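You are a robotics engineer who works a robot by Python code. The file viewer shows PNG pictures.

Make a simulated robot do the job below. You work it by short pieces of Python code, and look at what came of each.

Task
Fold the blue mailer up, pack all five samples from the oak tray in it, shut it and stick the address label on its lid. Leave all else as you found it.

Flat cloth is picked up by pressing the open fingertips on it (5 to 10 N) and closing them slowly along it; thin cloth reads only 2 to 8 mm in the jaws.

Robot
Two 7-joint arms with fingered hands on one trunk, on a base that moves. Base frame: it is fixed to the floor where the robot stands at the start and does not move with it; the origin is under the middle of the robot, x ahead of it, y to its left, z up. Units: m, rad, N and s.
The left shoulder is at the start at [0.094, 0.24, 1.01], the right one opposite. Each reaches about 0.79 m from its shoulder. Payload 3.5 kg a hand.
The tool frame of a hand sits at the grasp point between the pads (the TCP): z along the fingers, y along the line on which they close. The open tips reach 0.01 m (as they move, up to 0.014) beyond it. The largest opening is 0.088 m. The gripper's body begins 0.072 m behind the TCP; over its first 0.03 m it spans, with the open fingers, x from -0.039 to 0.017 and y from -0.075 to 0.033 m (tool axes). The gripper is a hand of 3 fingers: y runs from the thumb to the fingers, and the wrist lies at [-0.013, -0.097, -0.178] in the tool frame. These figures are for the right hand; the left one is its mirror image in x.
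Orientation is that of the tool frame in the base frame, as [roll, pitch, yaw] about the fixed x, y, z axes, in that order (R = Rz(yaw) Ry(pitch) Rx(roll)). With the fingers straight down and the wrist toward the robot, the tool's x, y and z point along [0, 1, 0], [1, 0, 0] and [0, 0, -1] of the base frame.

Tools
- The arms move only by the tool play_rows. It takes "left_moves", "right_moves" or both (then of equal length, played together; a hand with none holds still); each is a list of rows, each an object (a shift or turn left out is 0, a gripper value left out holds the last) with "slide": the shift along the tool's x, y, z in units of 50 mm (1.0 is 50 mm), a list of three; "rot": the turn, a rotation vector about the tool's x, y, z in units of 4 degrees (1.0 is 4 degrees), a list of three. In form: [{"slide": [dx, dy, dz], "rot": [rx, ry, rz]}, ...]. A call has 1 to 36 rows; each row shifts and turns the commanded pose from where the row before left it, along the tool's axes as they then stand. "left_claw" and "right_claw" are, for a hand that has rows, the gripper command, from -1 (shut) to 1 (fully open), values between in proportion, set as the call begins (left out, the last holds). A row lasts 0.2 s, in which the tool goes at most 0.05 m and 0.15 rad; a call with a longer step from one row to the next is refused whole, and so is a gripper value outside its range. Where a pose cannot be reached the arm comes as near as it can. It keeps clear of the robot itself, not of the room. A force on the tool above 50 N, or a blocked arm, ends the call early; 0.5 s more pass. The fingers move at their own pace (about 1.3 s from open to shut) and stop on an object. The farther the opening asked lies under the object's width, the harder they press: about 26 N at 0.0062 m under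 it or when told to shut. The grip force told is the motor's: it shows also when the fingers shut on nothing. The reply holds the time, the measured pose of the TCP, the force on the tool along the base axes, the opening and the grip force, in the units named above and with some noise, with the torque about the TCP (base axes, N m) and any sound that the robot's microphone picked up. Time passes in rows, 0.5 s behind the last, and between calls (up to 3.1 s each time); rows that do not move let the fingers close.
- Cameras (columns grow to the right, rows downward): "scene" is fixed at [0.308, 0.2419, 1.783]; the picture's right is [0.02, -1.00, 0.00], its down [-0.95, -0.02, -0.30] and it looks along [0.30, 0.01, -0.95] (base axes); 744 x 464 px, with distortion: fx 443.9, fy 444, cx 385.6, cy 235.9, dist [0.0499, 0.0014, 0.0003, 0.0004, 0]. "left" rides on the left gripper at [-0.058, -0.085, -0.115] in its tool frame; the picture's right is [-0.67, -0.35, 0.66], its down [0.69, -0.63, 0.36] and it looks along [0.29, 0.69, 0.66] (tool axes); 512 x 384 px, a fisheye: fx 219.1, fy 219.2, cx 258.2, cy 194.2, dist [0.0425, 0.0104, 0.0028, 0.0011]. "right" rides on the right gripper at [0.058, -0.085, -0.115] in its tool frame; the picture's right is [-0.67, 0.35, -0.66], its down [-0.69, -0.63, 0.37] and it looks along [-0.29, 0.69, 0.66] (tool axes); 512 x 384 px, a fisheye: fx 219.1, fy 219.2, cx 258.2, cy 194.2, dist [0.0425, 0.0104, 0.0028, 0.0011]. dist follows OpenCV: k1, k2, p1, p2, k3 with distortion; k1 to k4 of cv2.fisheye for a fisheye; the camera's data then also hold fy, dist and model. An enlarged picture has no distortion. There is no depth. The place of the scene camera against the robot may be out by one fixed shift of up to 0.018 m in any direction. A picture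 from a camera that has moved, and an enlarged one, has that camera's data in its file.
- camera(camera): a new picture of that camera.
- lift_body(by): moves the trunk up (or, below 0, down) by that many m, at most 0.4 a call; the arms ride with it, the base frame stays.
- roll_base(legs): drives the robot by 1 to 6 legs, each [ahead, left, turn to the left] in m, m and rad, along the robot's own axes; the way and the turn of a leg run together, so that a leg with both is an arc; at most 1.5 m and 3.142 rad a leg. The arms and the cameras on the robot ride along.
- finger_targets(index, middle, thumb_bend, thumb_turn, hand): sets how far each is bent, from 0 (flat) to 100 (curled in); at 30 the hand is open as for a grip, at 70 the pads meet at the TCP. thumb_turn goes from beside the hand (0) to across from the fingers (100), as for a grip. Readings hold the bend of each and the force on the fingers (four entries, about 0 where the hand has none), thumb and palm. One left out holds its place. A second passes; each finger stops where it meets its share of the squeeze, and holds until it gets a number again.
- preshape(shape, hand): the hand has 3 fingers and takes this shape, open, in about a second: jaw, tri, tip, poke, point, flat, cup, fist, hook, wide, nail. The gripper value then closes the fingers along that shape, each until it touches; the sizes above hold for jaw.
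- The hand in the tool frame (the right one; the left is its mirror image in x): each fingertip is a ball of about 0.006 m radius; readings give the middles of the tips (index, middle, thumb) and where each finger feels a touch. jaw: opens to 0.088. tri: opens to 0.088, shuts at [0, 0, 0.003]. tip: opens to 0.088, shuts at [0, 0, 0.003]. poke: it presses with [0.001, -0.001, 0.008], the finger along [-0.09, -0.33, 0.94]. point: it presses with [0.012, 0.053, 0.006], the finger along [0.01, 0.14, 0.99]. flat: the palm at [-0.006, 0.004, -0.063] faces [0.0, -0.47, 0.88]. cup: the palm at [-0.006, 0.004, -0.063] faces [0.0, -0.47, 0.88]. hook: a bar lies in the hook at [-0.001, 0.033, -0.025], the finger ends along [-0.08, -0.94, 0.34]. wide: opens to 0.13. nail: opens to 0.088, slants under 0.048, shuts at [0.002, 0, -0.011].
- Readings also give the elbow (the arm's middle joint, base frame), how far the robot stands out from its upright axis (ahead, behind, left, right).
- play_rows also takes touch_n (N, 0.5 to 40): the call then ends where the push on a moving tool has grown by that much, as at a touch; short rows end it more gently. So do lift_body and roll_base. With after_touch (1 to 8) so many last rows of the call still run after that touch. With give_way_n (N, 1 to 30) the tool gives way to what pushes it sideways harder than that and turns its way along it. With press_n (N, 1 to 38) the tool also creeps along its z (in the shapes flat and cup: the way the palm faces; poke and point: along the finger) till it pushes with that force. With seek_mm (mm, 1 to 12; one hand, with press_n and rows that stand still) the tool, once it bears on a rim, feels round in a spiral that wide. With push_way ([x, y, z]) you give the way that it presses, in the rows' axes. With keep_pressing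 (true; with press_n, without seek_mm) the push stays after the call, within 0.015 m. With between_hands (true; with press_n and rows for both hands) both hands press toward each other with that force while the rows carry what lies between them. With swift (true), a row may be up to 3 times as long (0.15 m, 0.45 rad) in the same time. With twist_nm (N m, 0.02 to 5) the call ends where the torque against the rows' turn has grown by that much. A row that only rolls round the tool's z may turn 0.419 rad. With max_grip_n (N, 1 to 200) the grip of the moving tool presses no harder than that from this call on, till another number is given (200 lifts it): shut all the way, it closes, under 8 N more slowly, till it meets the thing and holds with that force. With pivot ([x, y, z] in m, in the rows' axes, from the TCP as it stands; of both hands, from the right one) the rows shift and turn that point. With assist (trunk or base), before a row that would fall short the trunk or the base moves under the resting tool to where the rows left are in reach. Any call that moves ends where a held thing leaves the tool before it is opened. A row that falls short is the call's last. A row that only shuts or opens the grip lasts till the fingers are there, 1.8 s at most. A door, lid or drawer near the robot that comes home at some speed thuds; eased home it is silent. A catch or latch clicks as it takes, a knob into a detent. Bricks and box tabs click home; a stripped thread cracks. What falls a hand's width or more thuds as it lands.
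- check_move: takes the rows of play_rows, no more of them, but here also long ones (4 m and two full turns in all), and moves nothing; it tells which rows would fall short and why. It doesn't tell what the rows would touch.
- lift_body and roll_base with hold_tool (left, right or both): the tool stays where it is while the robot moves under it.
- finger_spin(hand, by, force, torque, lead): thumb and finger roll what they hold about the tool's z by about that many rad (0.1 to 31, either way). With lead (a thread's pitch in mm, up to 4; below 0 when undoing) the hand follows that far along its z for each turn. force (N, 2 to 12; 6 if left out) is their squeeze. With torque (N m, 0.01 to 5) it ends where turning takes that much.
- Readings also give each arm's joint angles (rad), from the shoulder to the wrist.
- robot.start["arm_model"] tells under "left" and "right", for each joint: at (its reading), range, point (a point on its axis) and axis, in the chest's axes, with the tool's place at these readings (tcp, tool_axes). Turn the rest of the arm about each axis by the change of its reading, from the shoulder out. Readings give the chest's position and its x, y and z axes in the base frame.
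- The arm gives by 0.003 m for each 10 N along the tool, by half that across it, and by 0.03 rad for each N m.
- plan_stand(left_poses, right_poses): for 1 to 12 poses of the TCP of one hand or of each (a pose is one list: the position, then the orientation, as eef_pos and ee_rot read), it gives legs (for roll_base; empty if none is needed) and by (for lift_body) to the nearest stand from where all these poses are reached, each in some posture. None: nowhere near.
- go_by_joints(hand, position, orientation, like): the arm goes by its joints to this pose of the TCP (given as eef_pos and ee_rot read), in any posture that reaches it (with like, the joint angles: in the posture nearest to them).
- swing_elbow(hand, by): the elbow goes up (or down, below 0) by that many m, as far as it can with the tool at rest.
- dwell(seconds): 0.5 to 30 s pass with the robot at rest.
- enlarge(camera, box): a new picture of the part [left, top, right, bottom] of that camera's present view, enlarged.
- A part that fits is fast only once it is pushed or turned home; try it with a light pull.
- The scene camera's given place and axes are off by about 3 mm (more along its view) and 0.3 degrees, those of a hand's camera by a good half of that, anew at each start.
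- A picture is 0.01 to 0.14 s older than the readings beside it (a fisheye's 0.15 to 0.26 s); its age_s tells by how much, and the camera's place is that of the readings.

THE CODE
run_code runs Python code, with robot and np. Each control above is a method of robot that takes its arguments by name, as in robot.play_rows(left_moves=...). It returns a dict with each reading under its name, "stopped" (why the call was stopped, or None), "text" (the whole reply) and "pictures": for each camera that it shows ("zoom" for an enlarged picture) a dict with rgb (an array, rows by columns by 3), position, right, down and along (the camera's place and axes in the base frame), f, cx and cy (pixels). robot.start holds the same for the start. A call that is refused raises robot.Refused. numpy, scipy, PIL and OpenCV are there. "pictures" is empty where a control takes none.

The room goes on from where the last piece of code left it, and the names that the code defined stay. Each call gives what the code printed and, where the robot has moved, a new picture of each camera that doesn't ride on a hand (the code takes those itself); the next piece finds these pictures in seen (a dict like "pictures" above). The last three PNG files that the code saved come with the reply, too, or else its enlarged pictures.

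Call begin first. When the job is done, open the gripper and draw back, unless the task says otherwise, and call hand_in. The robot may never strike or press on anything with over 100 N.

Request:
begin()

```text
The code runs in /workdir/runs/start0.
t: 0.0
left_eef_pos: [0.3642, 0.4271, 1.0051]
left_ee_rot: [3.142, 0.001, 1.569]
left_ft_force: [0.0, -0.3, -0.8]
left_wrist_torque: [-0.02, -0.01, -0.01]
left_grip_width: 0.0877
left_gripper_force: 0.1
left_shape: jaw
left_bend: [30.0, 30.0, 30.0, 97.0]
left_finger forces: [0.0, 0.0, 0.0, 0.0, 0.1, 0.0]
left_fingertips: [[-0.0053, 0.0484, 0.0023], [0.0091, 0.0498, 0.0027], [0.0, -0.0492, 0.0013]]
left_joint angles: [-0.555, 1.435, 1.534, 2.213, 2.311, -1.861, 1.042]
left_elbow: [0.0459, 0.5374, 1.0268]
right_eef_pos: [0.4049, 0.0235, 1.0182]
right_ee_rot: [3.14, 0.0, 1.572]
right_ft_force: [-0.2, -1.5, -0.8]
right_wrist_torque: [0.03, 0.02, 0.0]
right_grip_width: 0.0878
right_gripper_force: 0.1
right_shape: jaw
right_bend: [30.0, 30.0, 30.0, 97.0]
right_finger forces: [0.0, 0.0, 0.1, 0.0, 0.0, 0.1]
right_fingertips: [[0.0051, 0.0493, 0.0016], [-0.0092, 0.0498, 0.0031], [0.0003, -0.0496, 0.0008]]
right_joint angles: [2.578, 0.798, -1.415, 2.107, -2.072, 1.861, -1.866]
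right_elbow: [0.3451, -0.2709, 1.2394]
trunk travel left (down, up): [-0.106, 0.349]
robot x, y, heading: [0.0026, 0.001, -0.003]
stands out: [0.468, 0.241, 0.607, 0.329]
chest position: [0.0684, 0.0005, 1.015]
chest axes: [[0.9485, -0.0005, -0.3169], [0.0, 1.0, -0.0016], [0.3169, 0.0015, 0.9485]]
at 0 s; pictures: scene
```

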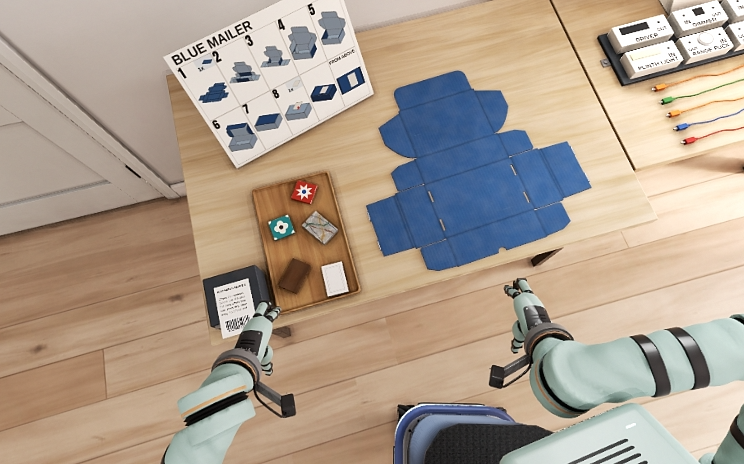

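```python
from PIL import Image
import json
print(robot.start.keys())
def save(p,name):
    Image.fromarray(np.asarray(p['rgb']).astype(np.uint8)).save(name)
r=robot.enlarge(camera='scene',box=[160,0,380,170]); save(r['pictures']['zoom'],'a.png')
print({k:v for k,v in r['pictures']['zoom'].items() if k!='rgb'}, r['pictures']['zoom']['rgb'].shape)
r=robot.enlarge(camera='scene',box=[355,55,605,285]); save(r['pictures']['zoom'],'b.png')
r=robot.enlarge(camera='scene',box=[190,160,380,345]); save(r['pictures']['zoom'],'c.png')
print({k:v for k,v in robot.start['pictures']['scene'].items() if k!='rgb'})
print(robot.start['arm_model'])
```

```text
dict_keys(['stopped', 'text', 't', 'left_eef_pos', 'left_ee_rot', 'left_ft_force', 'left_wrist_torque', 'left_grip_width', 'left_gripper_force', 'left_shape', 'left_bend', 'left_finger forces', 'left_fingertips', 'left_joint angles', 'left_elbow', 'right_eef_pos', 'right_ee_rot', 'right_ft_force', 'right_wrist_torque', 'right_grip_width', 'right_gripper_force', 'right_shape', 'right_bend', 'right_finger forces', 'right_fingertips', 'right_joint angles', 'right_elbow', 'trunk travel left (down, up)', 'robot x, y, heading', 'stands out', 'chest position', 'chest axes', 'pictures', 'arm_model'])
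{'position': array([0.308 , 0.2419, 1.783 ]), 'right': array([ 0.0182, -0.9998,  0.    ]), 'down': array([-0.9525, -0.0173, -0.3042]), 'along': array([ 0.3041,  0.0055, -0.9526]), 'f': 1222.2, 'cx': 686.2, 'cy': 640.8, 'age_s': 0.023} (462, 744, 3)
{'position': array([0.308 , 0.2419, 1.783 ]), 'right': array([ 0.0182, -0.9998,  0.    ]), 'down': array([-0.9525, -0.0173, -0.3042]), 'along': array([ 0.3041,  0.0055, -0.9526]), 'f': 443.9, 'cx': 385.6, 'cy': 235.9, 'fy': 444.0, 'dist': array([0.0499, 0.0014, 0.0003, 0.0004, 0.    ]), 'model': 'radial', 'age_s': 0.023}
{'left': {'at': [-0.55467, 1.43449, 1.53432, 2.21325, 2.31047, -1.85965, 1.04179], 'range': [[-1.15192, 2.96706], [-0.40143, 2.56563], [-2.56563, 2.56563], [0.03491, 2.51327], [-2.86234, 2.86234], [-2.86234, 2.86234], [-3.00197, 3.00197]], 'point': [[0.0364, 0.1714, 0.0007], [0.0259, 0.2379, 0.0036], [0.0058, 0.3257, -0.0031], [-0.0266, 0.5358, 0.0055], [0.0262, 0.5213, 0.0843], [0.1308, 0.4362, 0.2243], [0.1761, 0.4363, 0.1933]], 'axis': [[0.0014, -0.9549, -0.297], [0.8516, 0.1568, -0.5002], [0.2228, -0.972, 0.0745], [0.8338, 0.1504, -0.5312], [-0.5379, 0.4379, -0.7204], [-0.8352, -0.4357, -0.3355], [-0.8252, -0.0011, 0.5648]], 'slides': [False, False, False, False, False, False, False], 'tcp': [0.2793, 0.4238, 0.0867], 'tool_axes': [[0.0005, 1.0, 0.0026], [0.9477, -0.0013, 0.3191], [0.3191, 0.0023, -0.9477]]}, 'right': {'at': [2.5782, 0.79779, -1.41511, 2.10626, -2.07101, 1.85982, -1.86628], 'range': [[-1.15192, 2.96706], [-0.40143, 2.56563], [-2.56563, 2.56563], [0.03491, 2.51327], [-2.86234, 2.86234], [-2.86234, 2.86234], [-3.00197, 3.00197]], 'point': [[0.0366, -0.1746, 0.0002], [0.0472, -0.2312, 0.0352], [0.0893, -0.2527, 0.1122], [0.1911, -0.2747, 0.2977], [0.1921, -0.1788, 0.2983], [0.1658, 0.0071, 0.2481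], [0.2112, 0.0073, 0.2171]], 'axis': [[-0.0004, -0.9558, 0.2941], [0.8472, -0.1566, -0.5077], [0.4666, -0.2377, 0.8519], [-0.8763, 0.0061, 0.4817], [-0.1352, 0.9566, -0.2581], [-0.0551, 0.2546, -0.9655], [0.8254, 0.0024, -0.5645]], 'slides': [False, False, False, False, False, False, False], 'tcp': [0.3144, 0.0204, 0.1106], 'tool_axes': [[-0.0012, 1.0, 0.0026], [0.9476, 0.0003, 0.3195], [0.3195, 0.0028, -0.9476]]}}
at 0 s; pictures: a.png, b.png, c.png
```

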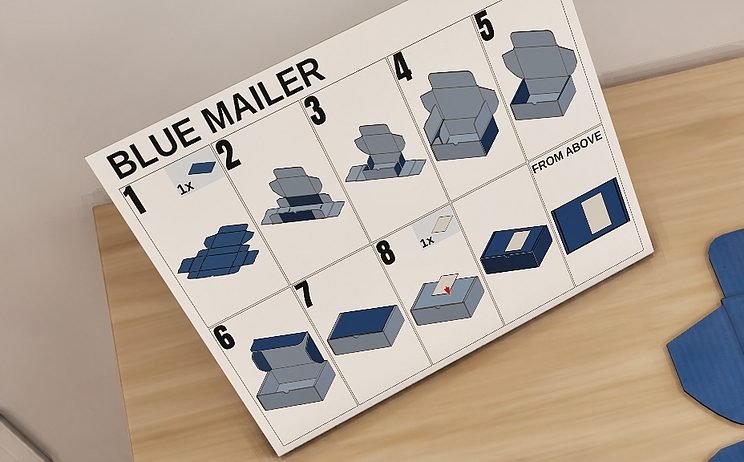

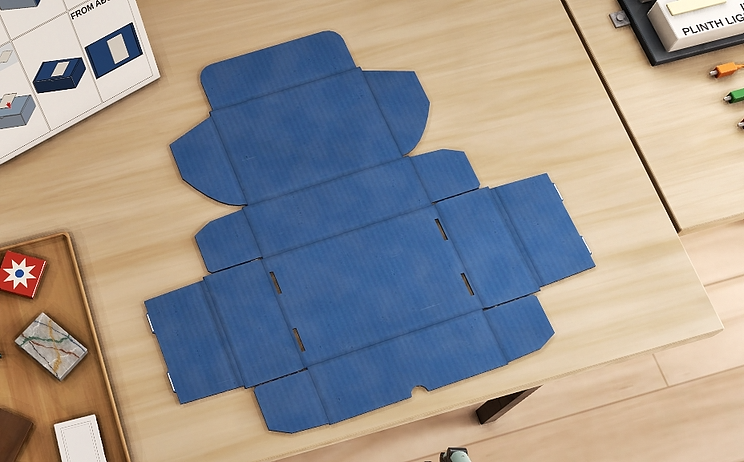

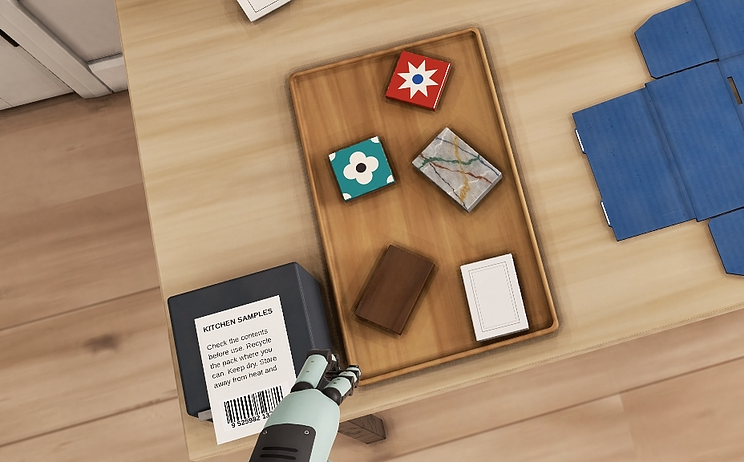

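```python
r=robot.enlarge(camera='scene',box=[190,40,290,115]); save(r['pictures']['zoom'],'a.png')
r=robot.enlarge(camera='scene',box=[265,0,365,75]); save(r['pictures']['zoom'],'b.png')
r=robot.enlarge(camera='scene',box=[215,90,325,165]); save(r['pictures']['zoom'],'c.png')
```

```text
at 0 s; pictures: a.png, b.png, c.png
```

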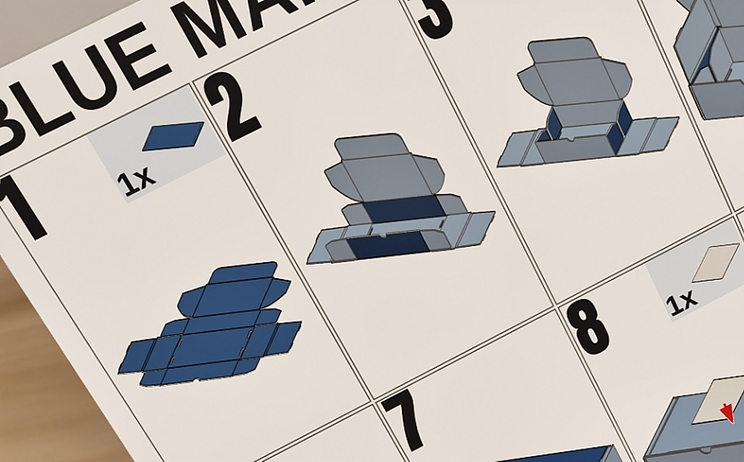

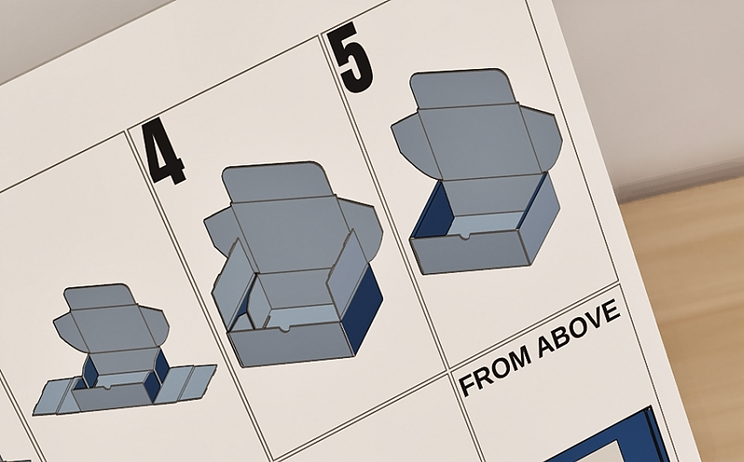

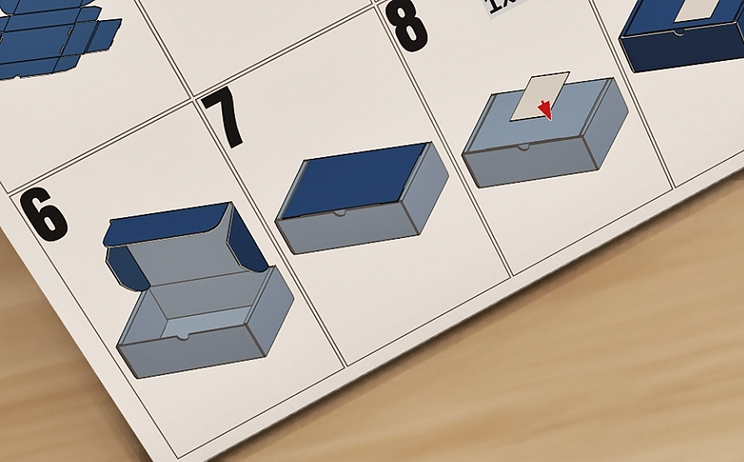

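```python
import cv2
from scipy.spatial.transform import Rotation as Rot
np.set_printoptions(precision=4,suppress=True,linewidth=150)
def camK(p): return np.array([[p['f'],0,p['cx']],[0,p.get('fy',p['f']),p['cy']],[0,0,1.]])
def camR(p): return np.array([p['right'],p['down'],p['along']],float)
def ray(p,uv):
    uv=np.array(uv,float).reshape(-1,1,2); K=camK(p)
    m=p.get('model')
    if m is None or 'dist' not in p: n=cv2.undistortPoints(uv,K,None)
    elif m=='radial': n=cv2.undistortPoints(uv,K,np.array(p['dist'],float))
    else: n=cv2.fisheye.undistortPoints(uv,K,np.array(p['dist'],float)[:4])
    n=n.reshape(-1,2); d=np.c_[n,np.ones(len(n))]@camR(p)
    return d/np.linalg.norm(d,axis=1,keepdims=True)
def onz(p,uv,z):
    d=ray(p,uv); o=np.array(p['position'])
    return o+d*((z-o[2])/d[:,2])[:,None]
def proj(p,X):
    X=np.array(X,float).reshape(-1,3); c=(X-np.array(p['position']))@camR(p).T; K=camK(p); m=p.get('model')
    if m is None or 'dist' not in p: u=cv2.projectPoints(c,np.zeros(3),np.zeros(3),K,None)[0]
    elif m=='radial': u=cv2.projectPoints(c,np.zeros(3),np.zeros(3),K,np.array(p['dist'],float))[0]
    else: u=cv2.fisheye.projectPoints(c.reshape(-1,1,3),np.zeros(3),np.zeros(3),K,np.array(p['dist'],float)[:4])[0]
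    return u.reshape(-1,2)
def tri(obs):
    A=np.zeros((3,3));b=np.zeros(3);L=[]
    for p,uv in obs:
        d=ray(p,uv)[0];o=np.array(p['position']);M=np.eye(3)-np.outer(d,d);A+=M;b+=M@o;L.append((M,o))
    x=np.linalg.solve(A,b)
    return x,[float(np.linalg.norm(M@(x-o))) for M,o in L]
def cam(c,name=None,s=1):
    p=robot.camera(camera=c)['pictures'][c]
    if name:
        im=Image.fromarray(np.asarray(p['rgb']).astype(np.uint8))
        if s!=1: im=im.resize((int(im.width*s),int(im.height*s)),Image.LANCZOS)
        im.save(name)
    return p
def zoom(c,box,name):
    p=robot.enlarge(camera=c,box=[int(b) for b in box])['pictures']['zoom']; save(p,name); return p
L0=cam('left','a.png',2);R0=cam('right','b.png',2)
print({k:v for k,v in L0.items() if k!='rgb'});print({k:v for k,v in R0.items() if k!='rgb'})
S0=robot.start['pictures']['scene']
```

```text
{'position': array([0.2778, 0.37  , 1.1209]), 'right': array([-0.3494, -0.6705, -0.6545]), 'down': array([-0.6288,  0.6856, -0.3667]), 'along': array([ 0.6946,  0.2834, -0.6611]), 'f': 219.1, 'cx': 258.2, 'cy': 194.2, 'fy': 219.2, 'dist': array([0.0425, 0.0104, 0.0028, 0.0011]), 'model': 'fisheye', 'age_s': 0.216}
{'position': array([0.3202, 0.0807, 1.1342]), 'right': array([ 0.3477, -0.6695,  0.6564]), 'down': array([-0.629 , -0.6856, -0.3663]), 'along': array([ 0.6953, -0.2855, -0.6596]), 'f': 219.1, 'cx': 258.2, 'cy': 194.2, 'fy': 219.2, 'dist': array([0.0425, 0.0104, 0.0028, 0.0011]), 'model': 'fisheye', 'age_s': 0.249}
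at 0 s; pictures: a.png, b.png
```

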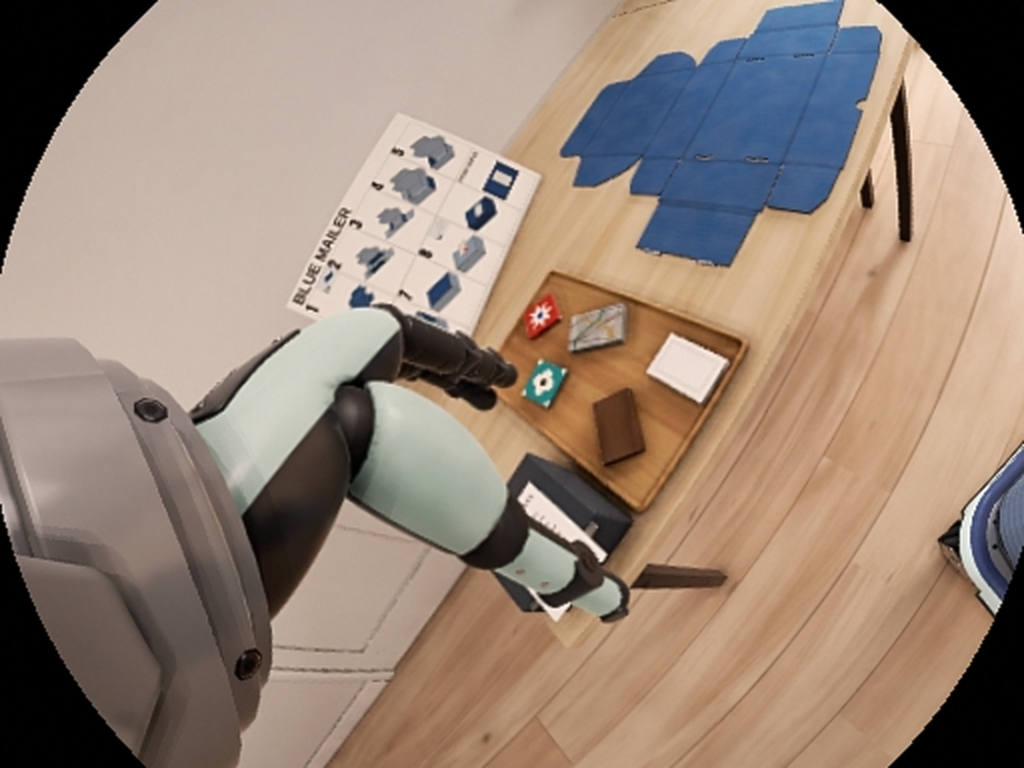

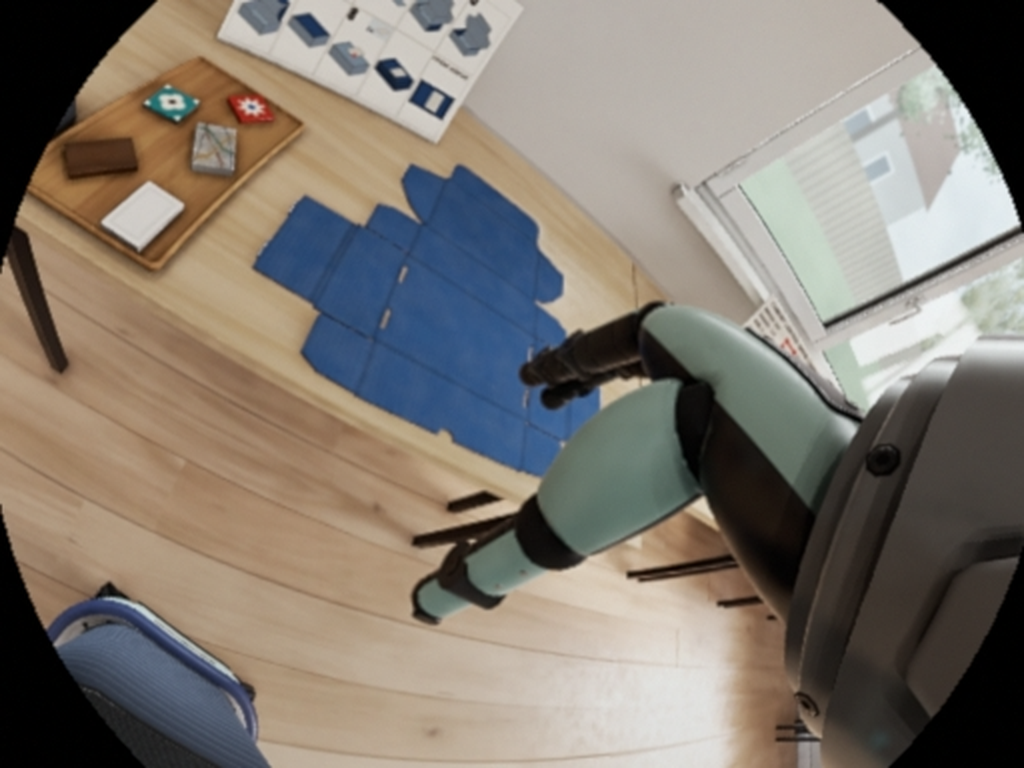

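```python
Z1=zoom('scene',[355,55,605,285],'a.png')
pts={'slotL_front':((298,339),(758/2,160/2),(385/2,319/2)),
'slotL_back':((275,282),(704/2,157/2),(402/2,274/2)),
'slotR_front':((467,284),(803/2,56/2),(527/2,397/2)),
'slotR_back':((441,228),(756/2,60/2),(530/2,354/2)),
'Lflap_front':((181,403),(729/2,266/2),(254/2,267/2)),
'Lflap_back':((144,301),(637/2,247/2),(305/2,196/2)),
'notch':((419,387),(858/2,104/2),(445/2,430/2))}
for k,(a,b,c) in pts.items():
    print(k,tri([(Z1,a),(L0,b),(R0,c)]),tri([(L0,b),(R0,c)])[0])
```

```text
slotL_front (array([0.6781, 0.1001, 0.719 ]), [0.006216161103153068, 0.004560296392667653, 0.0017680884099061818]) [0.6734 0.0983 0.7224]
slotL_back (array([0.7552, 0.1286, 0.7199]), [0.005520166174357356, 0.004007096299651171, 0.0019482713051828626]) [0.7497 0.1268 0.7236]
slotR_front (array([ 0.7562, -0.1151,  0.7231]), [0.004498037138576025, 0.0021534784179759237, 0.0029237988289852516]) [ 0.7581 -0.1193  0.7207]
slotR_back (array([ 0.8351, -0.0891,  0.7193]), [0.005644714873239676, 0.003615281472503701, 0.0020912595689323225]) [ 0.8306 -0.0899  0.7215]
Lflap_front (array([0.5944, 0.2457, 0.7183]), [0.0051982149024697106, 0.004146856806082766, 0.0015214378961412728]) [0.5918 0.2429 0.7208]
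Lflap_back (array([0.7284, 0.2944, 0.7169]), [0.0061954774659776, 0.005139283383202346, 0.001163537113222776]) [0.7227 0.2905 0.7215]
notch (array([ 0.6174, -0.0432,  0.7224]), [0.003277796688366611, 0.002955547508284951, 0.0006501523642905319]) [ 0.6132 -0.0419  0.7258]
at 0 s; pictures: a.png
```

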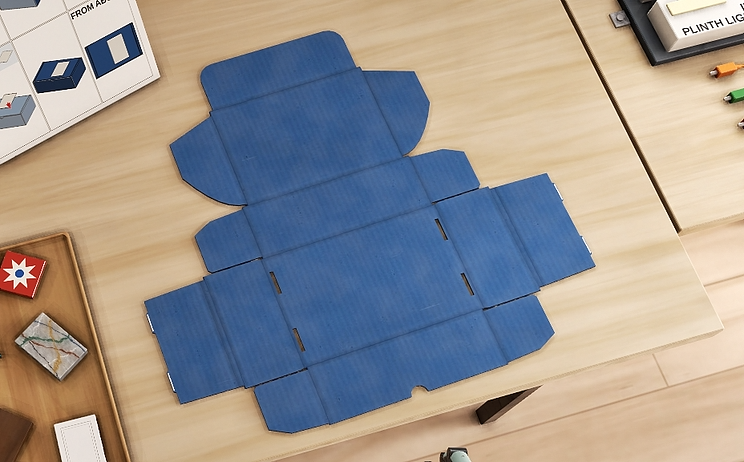

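```python
# estimate scene camera shift
ds=[]
for k,(a,b,c) in pts.items():
    X=tri([(L0,b),(R0,c)])[0]; Y=onz(Z1,a,X[2])[0]; ds.append(X-Y); print(k,X-Y)
SH=np.mean(ds,0); print(SH)
def fix(p):
    q=dict(p); q['position']=np.array([0.308,0.2419,1.783])+SH; return q
Z1f=fix(Z1)
P={k:onz(Z1f,v[0],0.722)[0] for k,v in pts.items()}
c=(P['slotL_front']+P['slotL_back']+P['slotR_front']+P['slotR_back'])/4
u=(P['slotL_front']+P['slotL_back']-P['slotR_front']-P['slotR_back']); u/=np.linalg.norm(u)
print(c,u,np.degrees(np.arctan2(u[1],u[0]))-90)
from PIL import ImageDraw
def rect(ps,c,ang,xr,yr,z,name,s=1500,grid=0.05):
    # image up = local +x, image left = local +y
    ex=np.array([np.cos(ang),np.sin(ang),0]);ey=np.array([-np.sin(ang),np.cos(ang),0])
    H=int((xr[1]-xr[0])*s);W=int((yr[1]-yr[0])*s)
    xs=xr[1]-np.arange(H)/s; ys=yr[1]-np.arange(W)/s
    X=np.array([c[0],c[1],z])+xs[:,None,None]*ex+ys[None,:,None]*ey
    out=np.zeros((H,W,3),np.uint8)
    for p in (ps if isinstance(ps,list) else [ps]):
        uv=proj(p,X.reshape(-1,3)).reshape(H,W,2).astype(np.float32)
        im=np.asarray(p['rgb']).astype(np.uint8)
        o=cv2.remap(im,uv[...,0],uv[...,1],cv2.INTER_CUBIC)
        m=(uv[...,0]>=1)&(uv[...,1]>=1)&(uv[...,0]<im.shape[1]-2)&(uv[...,1]<im.shape[0]-2)
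        out[m]=o[m]
    I=Image.fromarray(out);d=ImageDraw.Draw(I,'RGBA')
    if grid:
      for gx in np.arange(np.ceil(xr[0]/grid),xr[1]/grid)*grid:
        r=(xr[1]-gx)*s; d.line([(0,r),(W,r)],fill=(255,255,0,70)); d.text((2,r),'%.0f'%(gx*1000),fill=(255,0,0,255))
      for gy in np.arange(np.ceil(yr[0]/grid),yr[1]/grid)*grid:
        r=(yr[1]-gy)*s; d.line([(r,0),(r,H)],fill=(255,255,0,70)); d.text((r+2,2),'%.0f'%(gy*1000),fill=(255,0,0,255))
    I.save(name); return out
ang=np.arctan2(u[1],u[0])-np.pi/2
zs=[fix(robot.enlarge(camera='scene',box=b)['pictures']['zoom']) for b in ([355,55,485,175],[470,55,600,175],[355,160,485,280],[470,160,600,280])]
rect([fix(S0),Z1f]+zs,c,ang,(-0.22,0.42),(-0.33,0.33),0.722,'a.png',s=2000)
rect([fix(S0)],c,ang,(-0.45,0.6),(-0.6,0.8),0.722,'b.png',s=800,grid=0.1)
```

```text
slotL_front [-0.0067 -0.0077  0.    ]
slotL_back [-0.0064 -0.0071 -0.    ]
slotR_front [-0.0009 -0.0075  0.    ]
slotR_back [-0.0065 -0.0061  0.    ]
Lflap_front [-0.0031 -0.0079  0.    ]
Lflap_back [-0.0052 -0.0098  0.    ]
notch [-0.006  -0.0012  0.    ]
[-0.005  -0.0068  0.    ]
[0.7531 0.0044 0.722 ] [-0.3424  0.9396  0.    ] 20.021202629231908
at 0 s; pictures: a.png, b.png
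```

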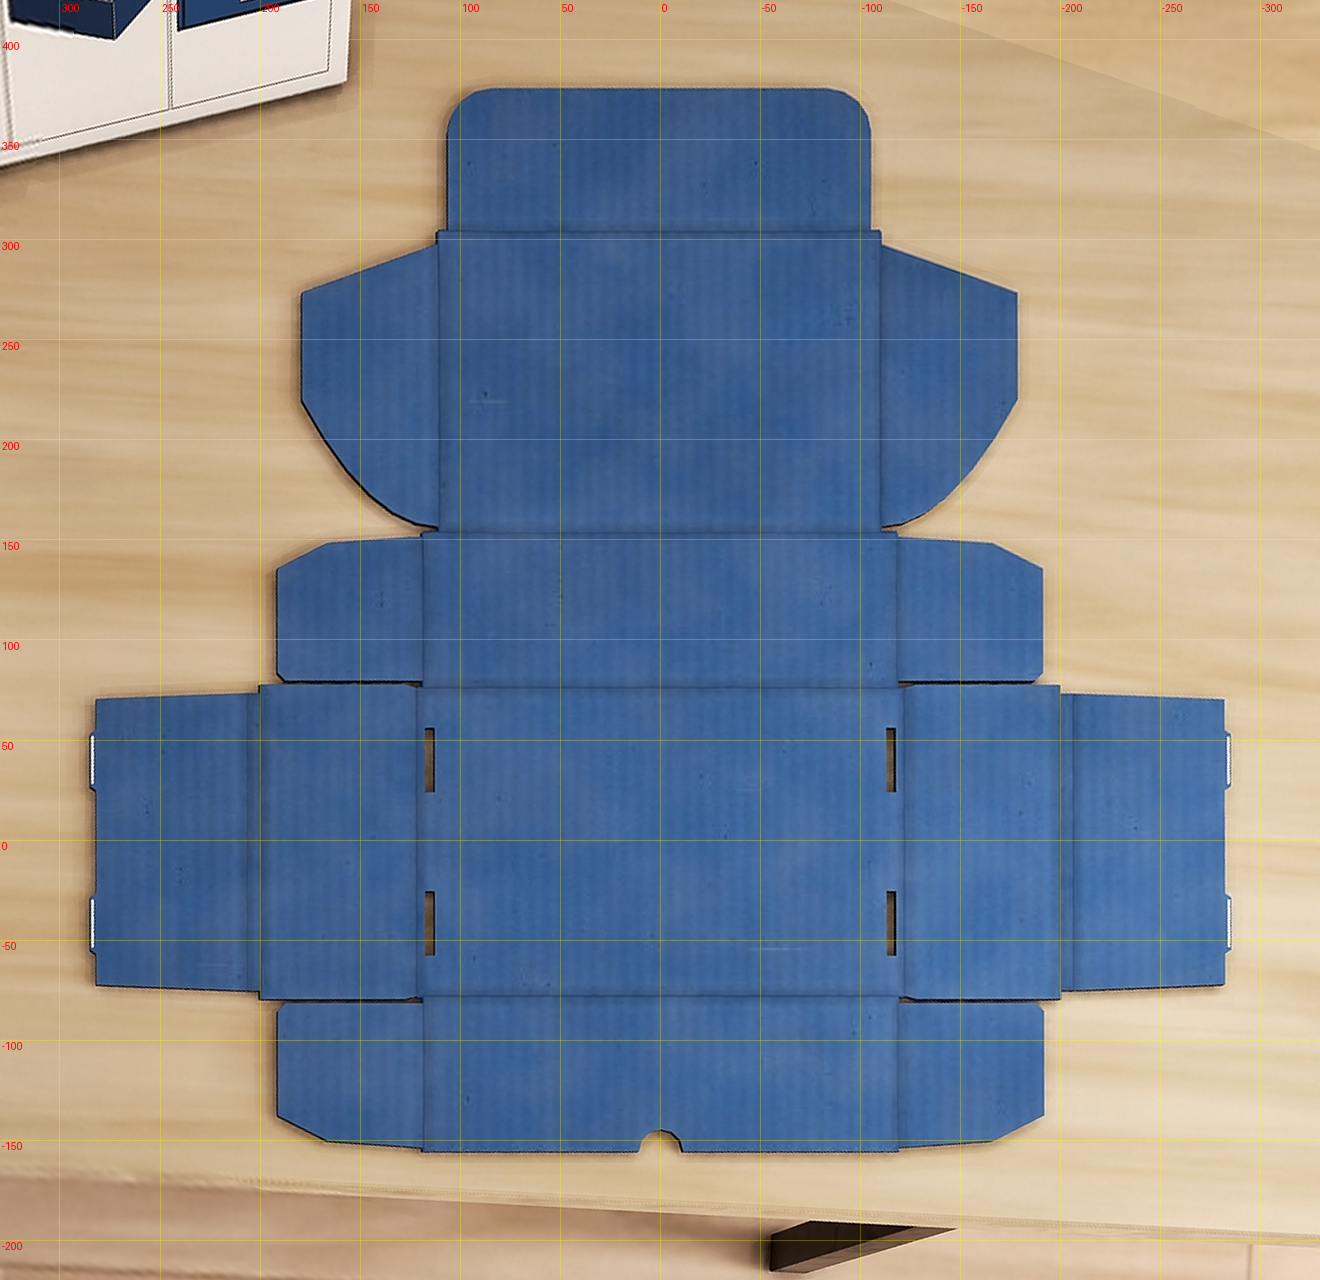

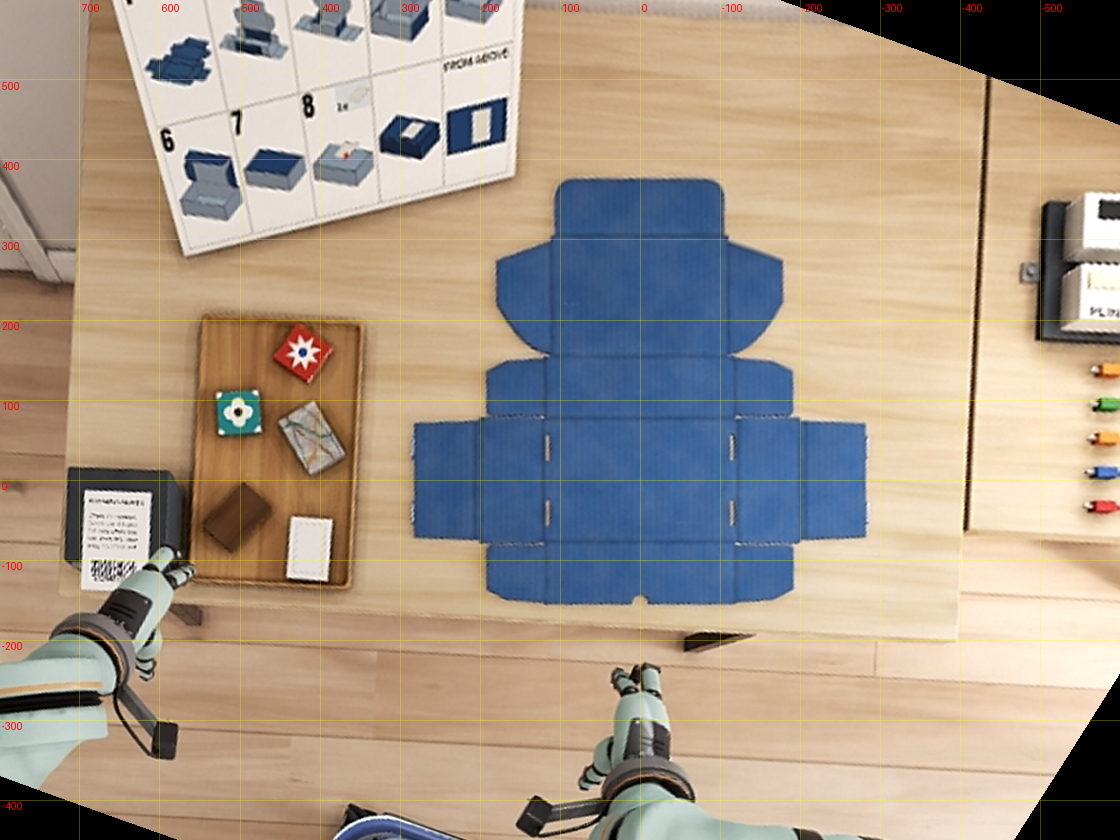

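```python
print('base front',onz(fix(S0),[(440,405),(400,405),(510,410)],0.2))
ZT=0.720
WO=np.array([c[0],c[1],ZT]); WA=float(ang)   # work frame: fixed, at the blank's first place
WR=Rot.from_euler('z',WA).as_matrix()
def W2B(p): return WO+WR@np.array(p,float)
def B2W(p): return WR.T@(np.array(p,float)-WO)
ST={'r':robot.start}
def upd(r): ST['r']=r; return r
def pose(h,r=None):
    r=r or ST['r']; return B2W(r[h+'_eef_pos']), WR.T@Rot.from_euler('xyz',r[h+'_ee_rot']).as_matrix()
def rep(r=None,hs=('left','right')):
    r=r or ST['r']
    s='t %.1f stopped=%s'%(r['t'],r['stopped'])
    for h in hs:
        p,R=pose(h,r)
        s+='\n %s p=%s z=%s y=%s F=%s w=%.4f gf=%.1f ff=%s'%(h[0],np.round(p*1000,1),np.round(R[:,2],2),np.round(R[:,1],2),np.round(WR.T@np.array(r[h+'_ft_force']),1),r[h+'_grip_width'],r[h+'_gripper_force'],r[h+'_finger forces'])
    for l in r['text'].split('\n'):
        if not l.startswith(('left_','right_','t:','trunk travel','robot x','stands out','chest')): s+='\n  | '+l
    print(s)
tgt=W2B([-0.54,0,0])
x,y,hd=robot.start['robot x, y, heading']
d=Rot.from_euler('z',-hd).apply([tgt[0]-x,tgt[1]-y,0])
dd=Rot.from_euler('z',-WA).apply([tgt[0]-x,tgt[1]-y,0]); print(d,dd)
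r=upd(robot.roll_base(legs=[[0,0,WA-hd],[0,float(dd[1]),0],[float(dd[0]),0,0]]))
print(r['text'])
```

```text
base front [[ 0.2238  0.0535  0.2   ]
 [ 0.2209  0.1859  0.2   ]
 [ 0.2144 -0.176   0.2   ]]
[ 0.2437 -0.1808  0.    ] [ 0.1663 -0.2538  0.    ]
t: 4.6
left_eef_pos: [0.4418, 0.3456, 1.006]
left_ee_rot: [-3.14, 0.002, 1.921]
left_ft_force: [-0.2, -0.6, 0.3]
left_wrist_torque: [-0.01, 0.03, 0.0]
left_grip_width: 0.0877
left_gripper_force: 0.1
left_shape: jaw
left_bend: [30.0, 30.0, 30.0, 97.0]
left_finger forces: [0.0, 0.0, 0.0, 0.0, 0.0, 0.0]
left_fingertips: [[-0.0053, 0.0484, 0.0023], [0.0091, 0.0498, 0.0027], [0.0, -0.0492, 0.0013]]
left_joint angles: [-0.555, 1.435, 1.536, 2.211, 2.313, -1.861, 1.042]
left_elbow: [0.1023, 0.3384, 1.0303]
right_eef_pos: [0.6172, -0.0184, 1.0195]
right_ee_rot: [3.141, 0.002, 1.921]
right_ft_force: [0.0, -0.8, -0.9]
right_wrist_torque: [-0.01, -0.04, 0.01]
right_grip_width: 0.0879
right_gripper_force: 0.0
right_shape: jaw
right_bend: [30.0, 30.0, 30.0, 97.0]
right_finger forces: [0.0, 0.1, 0.0, 0.0, 0.0, 0.0]
right_fingertips: [[0.0051, 0.0493, 0.0016], [-0.0092, 0.0498, 0.0031], [0.0003, -0.0496, 0.0008]]
right_joint angles: [2.58, 0.798, -1.415, 2.107, -2.07, 1.861, -1.868]
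right_elbow: [0.6626, -0.3193, 1.2381]
trunk travel left (down, up): [-0.106, 0.349]
robot x, y, heading: [0.2479, -0.1814, 0.35]
stands out: [0.468, 0.258, 0.607, 0.329]
chest position: [0.3094, -0.1548, 1.0152]
chest axes: [[0.8912, 0.3249, -0.3166], [-0.343, 0.9393, -0.0016], [0.2968, 0.11, 0.9486]]
at 5 s; pictures: scene
```

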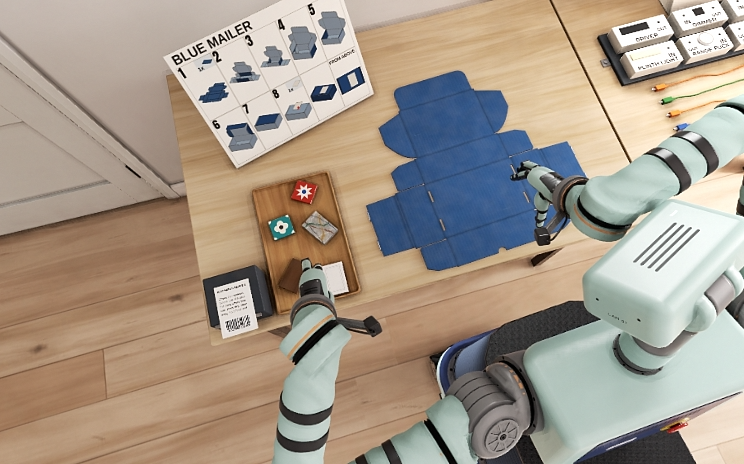

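```python
from scipy.spatial.transform import Slerp
def mkR(z,y):
    z=np.array(z,float);z/=np.linalg.norm(z);y=np.array(y,float);y-=z*(y@z);y/=np.linalg.norm(y);return np.c_[np.cross(y,z),y,z]
def RX(a):return Rot.from_euler('x',a,degrees=True).as_matrix()
def RY(a):return Rot.from_euler('y',a,degrees=True).as_matrix()
def RZ(a):return Rot.from_euler('z',a,degrees=True).as_matrix()
DOWN=mkR([0,0,-1],[1,0,0])
def mm(*a): return np.array(a,float).ravel()/1000
def nsteps(a,b,v,w):
    d=np.linalg.norm(b[0]-a[0]); t=np.linalg.norm(Rot.from_matrix(a[1].T@b[1]).as_rotvec())
    return max(1,int(np.ceil(max(d/v,t/w)-1e-9)))
def interp(a,b,n):
    rv=Rot.from_matrix(a[1].T@b[1]).as_rotvec()
    return [(a[0]+(b[0]-a[0])*i/n, a[1]@Rot.from_rotvec(rv*i/n).as_matrix()) for i in range(1,n+1)]
def torows(cur,seq):
    rows=[]
    for p,R in seq:
        rows.append({'slide':[float(x) for x in cur[1].T@(p-cur[0])/0.05],'rot':[float(x) for x in np.degrees(Rot.from_matrix(cur[1].T@R).as_rotvec())/4]})
        cur=(p,R)
    return rows
def build(left,right,v,w):
    W={h:([x] if isinstance(x,tuple) else list(x)) for h,x in (('left',left),('right',right)) if x is not None}
    n=max(len(x) for x in W.values())
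    cur={h:pose(h) for h in W}; st=dict(cur); seq={h:[] for h in W}
    for i in range(n):
        tg={}
        for h in W:
            t=W[h][min(i,len(W[h])-1)]
            tg[h]=(cur[h][0] if t[0] is None else np.array(t[0],float), cur[h][1] if t[1] is None else t[1])
        k=max(nsteps(cur[h],tg[h],v,w) for h in W)
        for h in W: seq[h]+=interp(cur[h],tg[h],k); cur[h]=tg[h]
    return {h:torows(st[h],seq[h]) for h in W},cur
def go(left=None,right=None,v=0.03,w=0.12,hold=0,quiet=False,**kw):
    rows,end=build(left,right,v,w)
    for h in rows: rows[h]+=[{'slide':[0,0,0]}]*hold
    n=len(next(iter(rows.values())))
    for i in range(0,n,36):
        r=upd(robot.play_rows(**{h+'_moves':rows[h][i:i+36] for h in rows},**kw))
        if r['stopped']: break
    if not quiet:
        rep(r,tuple(rows))
    for h in rows:
        p,R=pose(h); e=np.linalg.norm(p-end[h][0]); a=np.degrees(np.linalg.norm(Rot.from_matrix(R.T@end[h][1]).as_rotvec()))
        if e>0.003 or a>2: print('   OFF',h,np.round((p-end[h][0])*1000,1),'%.1f deg'%a)
    return r
def chk(left=None,right=None,v=0.15,w=0.5):
    rows,end=build(left,right,v,w)
    r=robot.check_move(**{h+'_moves':rows[h] for h in rows}); print(r['text']); return r
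def shape(h,s): return upd(robot.preshape(shape=s,hand=h))
def claw(h,val,n=3,**kw):
    return upd(robot.play_rows(**{h+'_moves':[{'slide':[0,0,0]}]*n,h+'_claw':float(val)},**kw))
rep()
r=shape('right','nail'); print(r['right_fingertips'],r['right_bend'])
for v_ in (0.0,-0.3,-0.6,-1):
    r=claw('right',v_,5,max_grip_n=10); print(v_,r['right_grip_width'],r['right_fingertips'],r['right_bend'])
r=claw('right',0.0,5)
zoom('right',[180,120,380,330],'a.png')
zoom('scene',[490,140,600,250],'b.png')
zoom('scene',[195,255,285,345],'c.png')
```

```text
t 4.6 stopped=None
 l p=[-175.7  427.2  286. ] z=[-0. -0. -1.] y=[ 1.  0. -0.] F=[-0.4 -0.5  0.3] w=0.0877 gf=0.1 ff=[0.0, 0.0, 0.0, 0.0, 0.0, 0.0]
 r p=[-135.5   25.1  299.5] z=[ 0. -0. -1.] y=[1. 0. 0.] F=[-0.3 -0.8 -0.9] w=0.0879 gf=0.0 ff=[0.0, 0.1, 0.0, 0.0, 0.0, 0.0]
[[-0.001, 0.0483, 0.002], [-0.0084, -0.003, -0.036], [0.0003, -0.0496, 0.0008]] [31.0, 90.0, 33.0, 97.0]
0.0 0.0438 [[0.0005, 0.0284, -0.0111], [-0.0071, -0.0031, -0.0398], [0.0004, -0.0278, -0.0108]] [57.0, 93.0, 38.0, 100.0]
-0.3 0.031 [[0.0008, 0.0205, -0.0111], [-0.0071, -0.0031, -0.0398], [0.0009, -0.0215, -0.0124]] [66.0, 93.0, 47.0, 100.0]
-0.6 0.0179 [[0.0028, 0.0147, -0.0107], [-0.0071, -0.0031, -0.0398], [0.0014, -0.0157, -0.0106]] [72.0, 93.0, 50.0, 100.0]
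-1 0.0 [[0.0042, 0.0028, -0.0113], [-0.0077, -0.0029, -0.0453], [0.0024, -0.0055, -0.0118]] [77.0, 97.0, 54.0, 100.0]
at 16 s; pictures: scene, a.png, b.png, c.png
```

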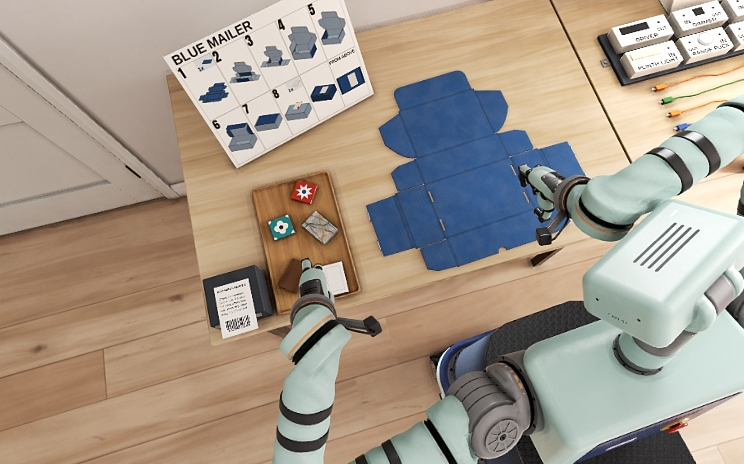

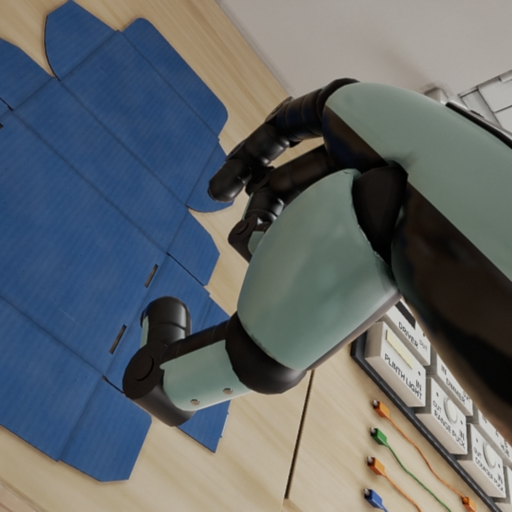

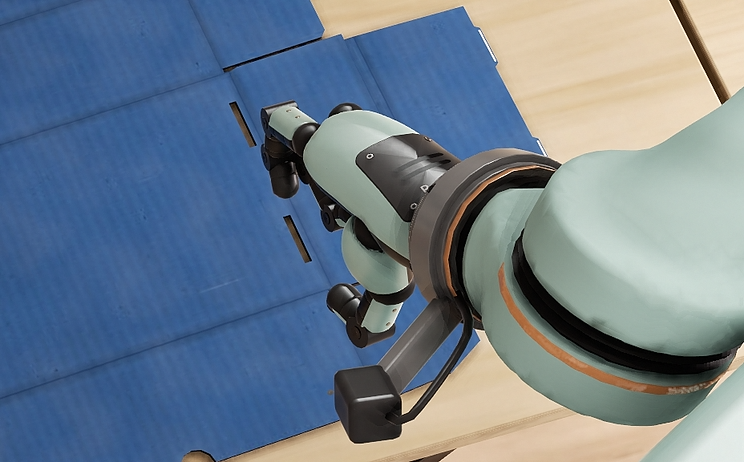

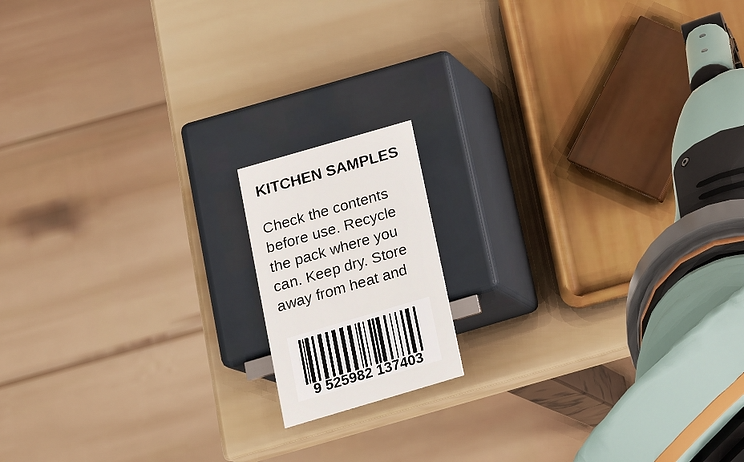

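```python
AM=robot.start['arm_model']
def fk(h,q,r=None):
    r=r or ST['r']; m=AM[h]; R=np.eye(3); t=np.zeros(3); pts=[];axs=[]
    for i in range(7):
        a=np.array(m['axis'][i]);a=a/np.linalg.norm(a);p=np.array(m['point'][i])
        pts.append(R@p+t);axs.append(R@a)
        Ri=Rot.from_rotvec(a*(q[i]-m['at'][i])).as_matrix()
        t=t+R@(p-Ri@p); R=R@Ri
    tcp=R@np.array(m['tcp'])+t; T=R@np.array(m['tool_axes']).T
    C=WR.T@np.array(r['chest axes']).T; o=B2W(r['chest position'])
    return C@tcp+o, C@T, np.array(pts)@C.T+o, np.array(axs)@C.T
for h in ('left','right'):
    f=fk(h,ST['r'][h+'_joint angles']); print(f[0],pose(h)[0]); print(f[2])
chk(left=(mm(-60,200,110),RZ(-60)@DOWN),right=(mm(-100,-60,100),RZ(0)@DOWN))
```

```text
[-0.179   0.4267  0.2884] [-0.1753  0.4272  0.2856]
[[-0.4367  0.1737  0.2841]
 [-0.4458  0.2402  0.29  ]
 [-0.4669  0.328   0.29  ]
 [-0.4949  0.5381  0.3083]
 [-0.4198  0.5239  0.3663]
 [-0.276   0.4392  0.4661]
 [-0.243   0.4393  0.4223]]
[-0.1388  0.0214  0.3017] [-0.1357  0.0227  0.2998]
[[-0.4364 -0.1723  0.2841]
 [-0.4152 -0.2288  0.314 ]
 [-0.3512 -0.2506  0.3739]
 [-0.1964 -0.2733  0.5181]
 [-0.1952 -0.1774  0.5186]
 [-0.2359  0.0086  0.4794]
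 [-0.2027  0.0087  0.4356]]
every row is in reach
left fingertips at the last pose, as now bent (base frame): [[0.662, 0.135, 0.83], [0.671, 0.146, 0.829], [0.589, 0.203, 0.831]]
right fingertips at the last pose, as now bent (base frame): [[0.705, -0.075, 0.831], [0.68, -0.094, 0.86], [0.653, -0.095, 0.831]]
at 16 s; pictures: scene
```

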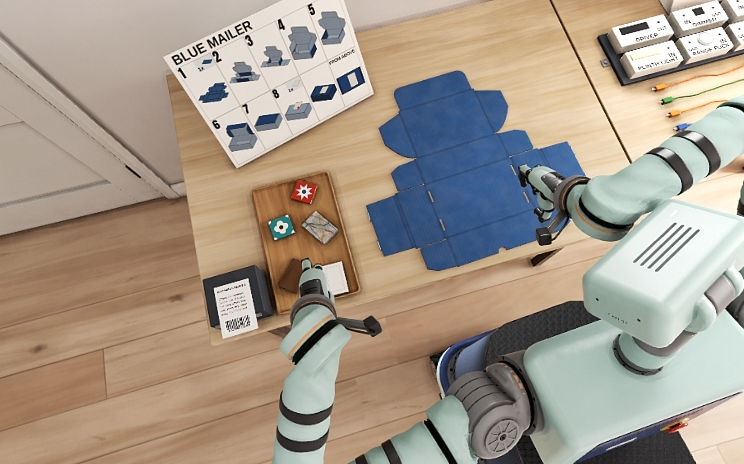

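```python
go(left=[(mm(-80,250,250),RZ(-30)@DOWN),(mm(-60,120,70),RZ(-50)@DOWN)],right=[(mm(-100,-40,200),DOWN),(mm(-20,-60,60),DOWN)])
print(ST['r']['left_joint angles'],ST['r']['right_joint angles'],ST['r']['chest position'])
L1=cam('left','a.png',2);R1=cam('right','b.png',2)
```

```text
t 19.8 stopped=None
 l p=[-62.  119.2  72.5] z=[-0.  0. -1.] y=[ 0.64 -0.77 -0.  ] F=[-0.1 -0.7 -0.7] w=0.0877 gf=0.0 ff=[0.1, 0.0, 0.0, 0.0, 0.0, 0.0]
 r p=[-18.7 -60.2  59.1] z=[-0. -0. -1.] y=[ 1.  0. -0.] F=[ 0.3 -0.2 -0.1] w=0.0436 gf=0.1 ff=[0.0, 0.0, 0.1, 0.1, 0.0, 0.0]
  | left joints allow a turn about the tool's z of: [0.0, -0.349]
  | right joints allow a turn about the tool's z of: [5.411, -1.047]
   OFF left [-2.  -0.8  2.5] 0.3 deg
[-0.96, 2.538, 1.084, 2.117, 1.344, -0.496, 0.857] [2.019, 0.86, -1.799, 2.114, -2.674, 1.463, -1.644] [0.3103, -0.1558, 1.0182]
at 20 s; pictures: scene, a.png, b.png
```

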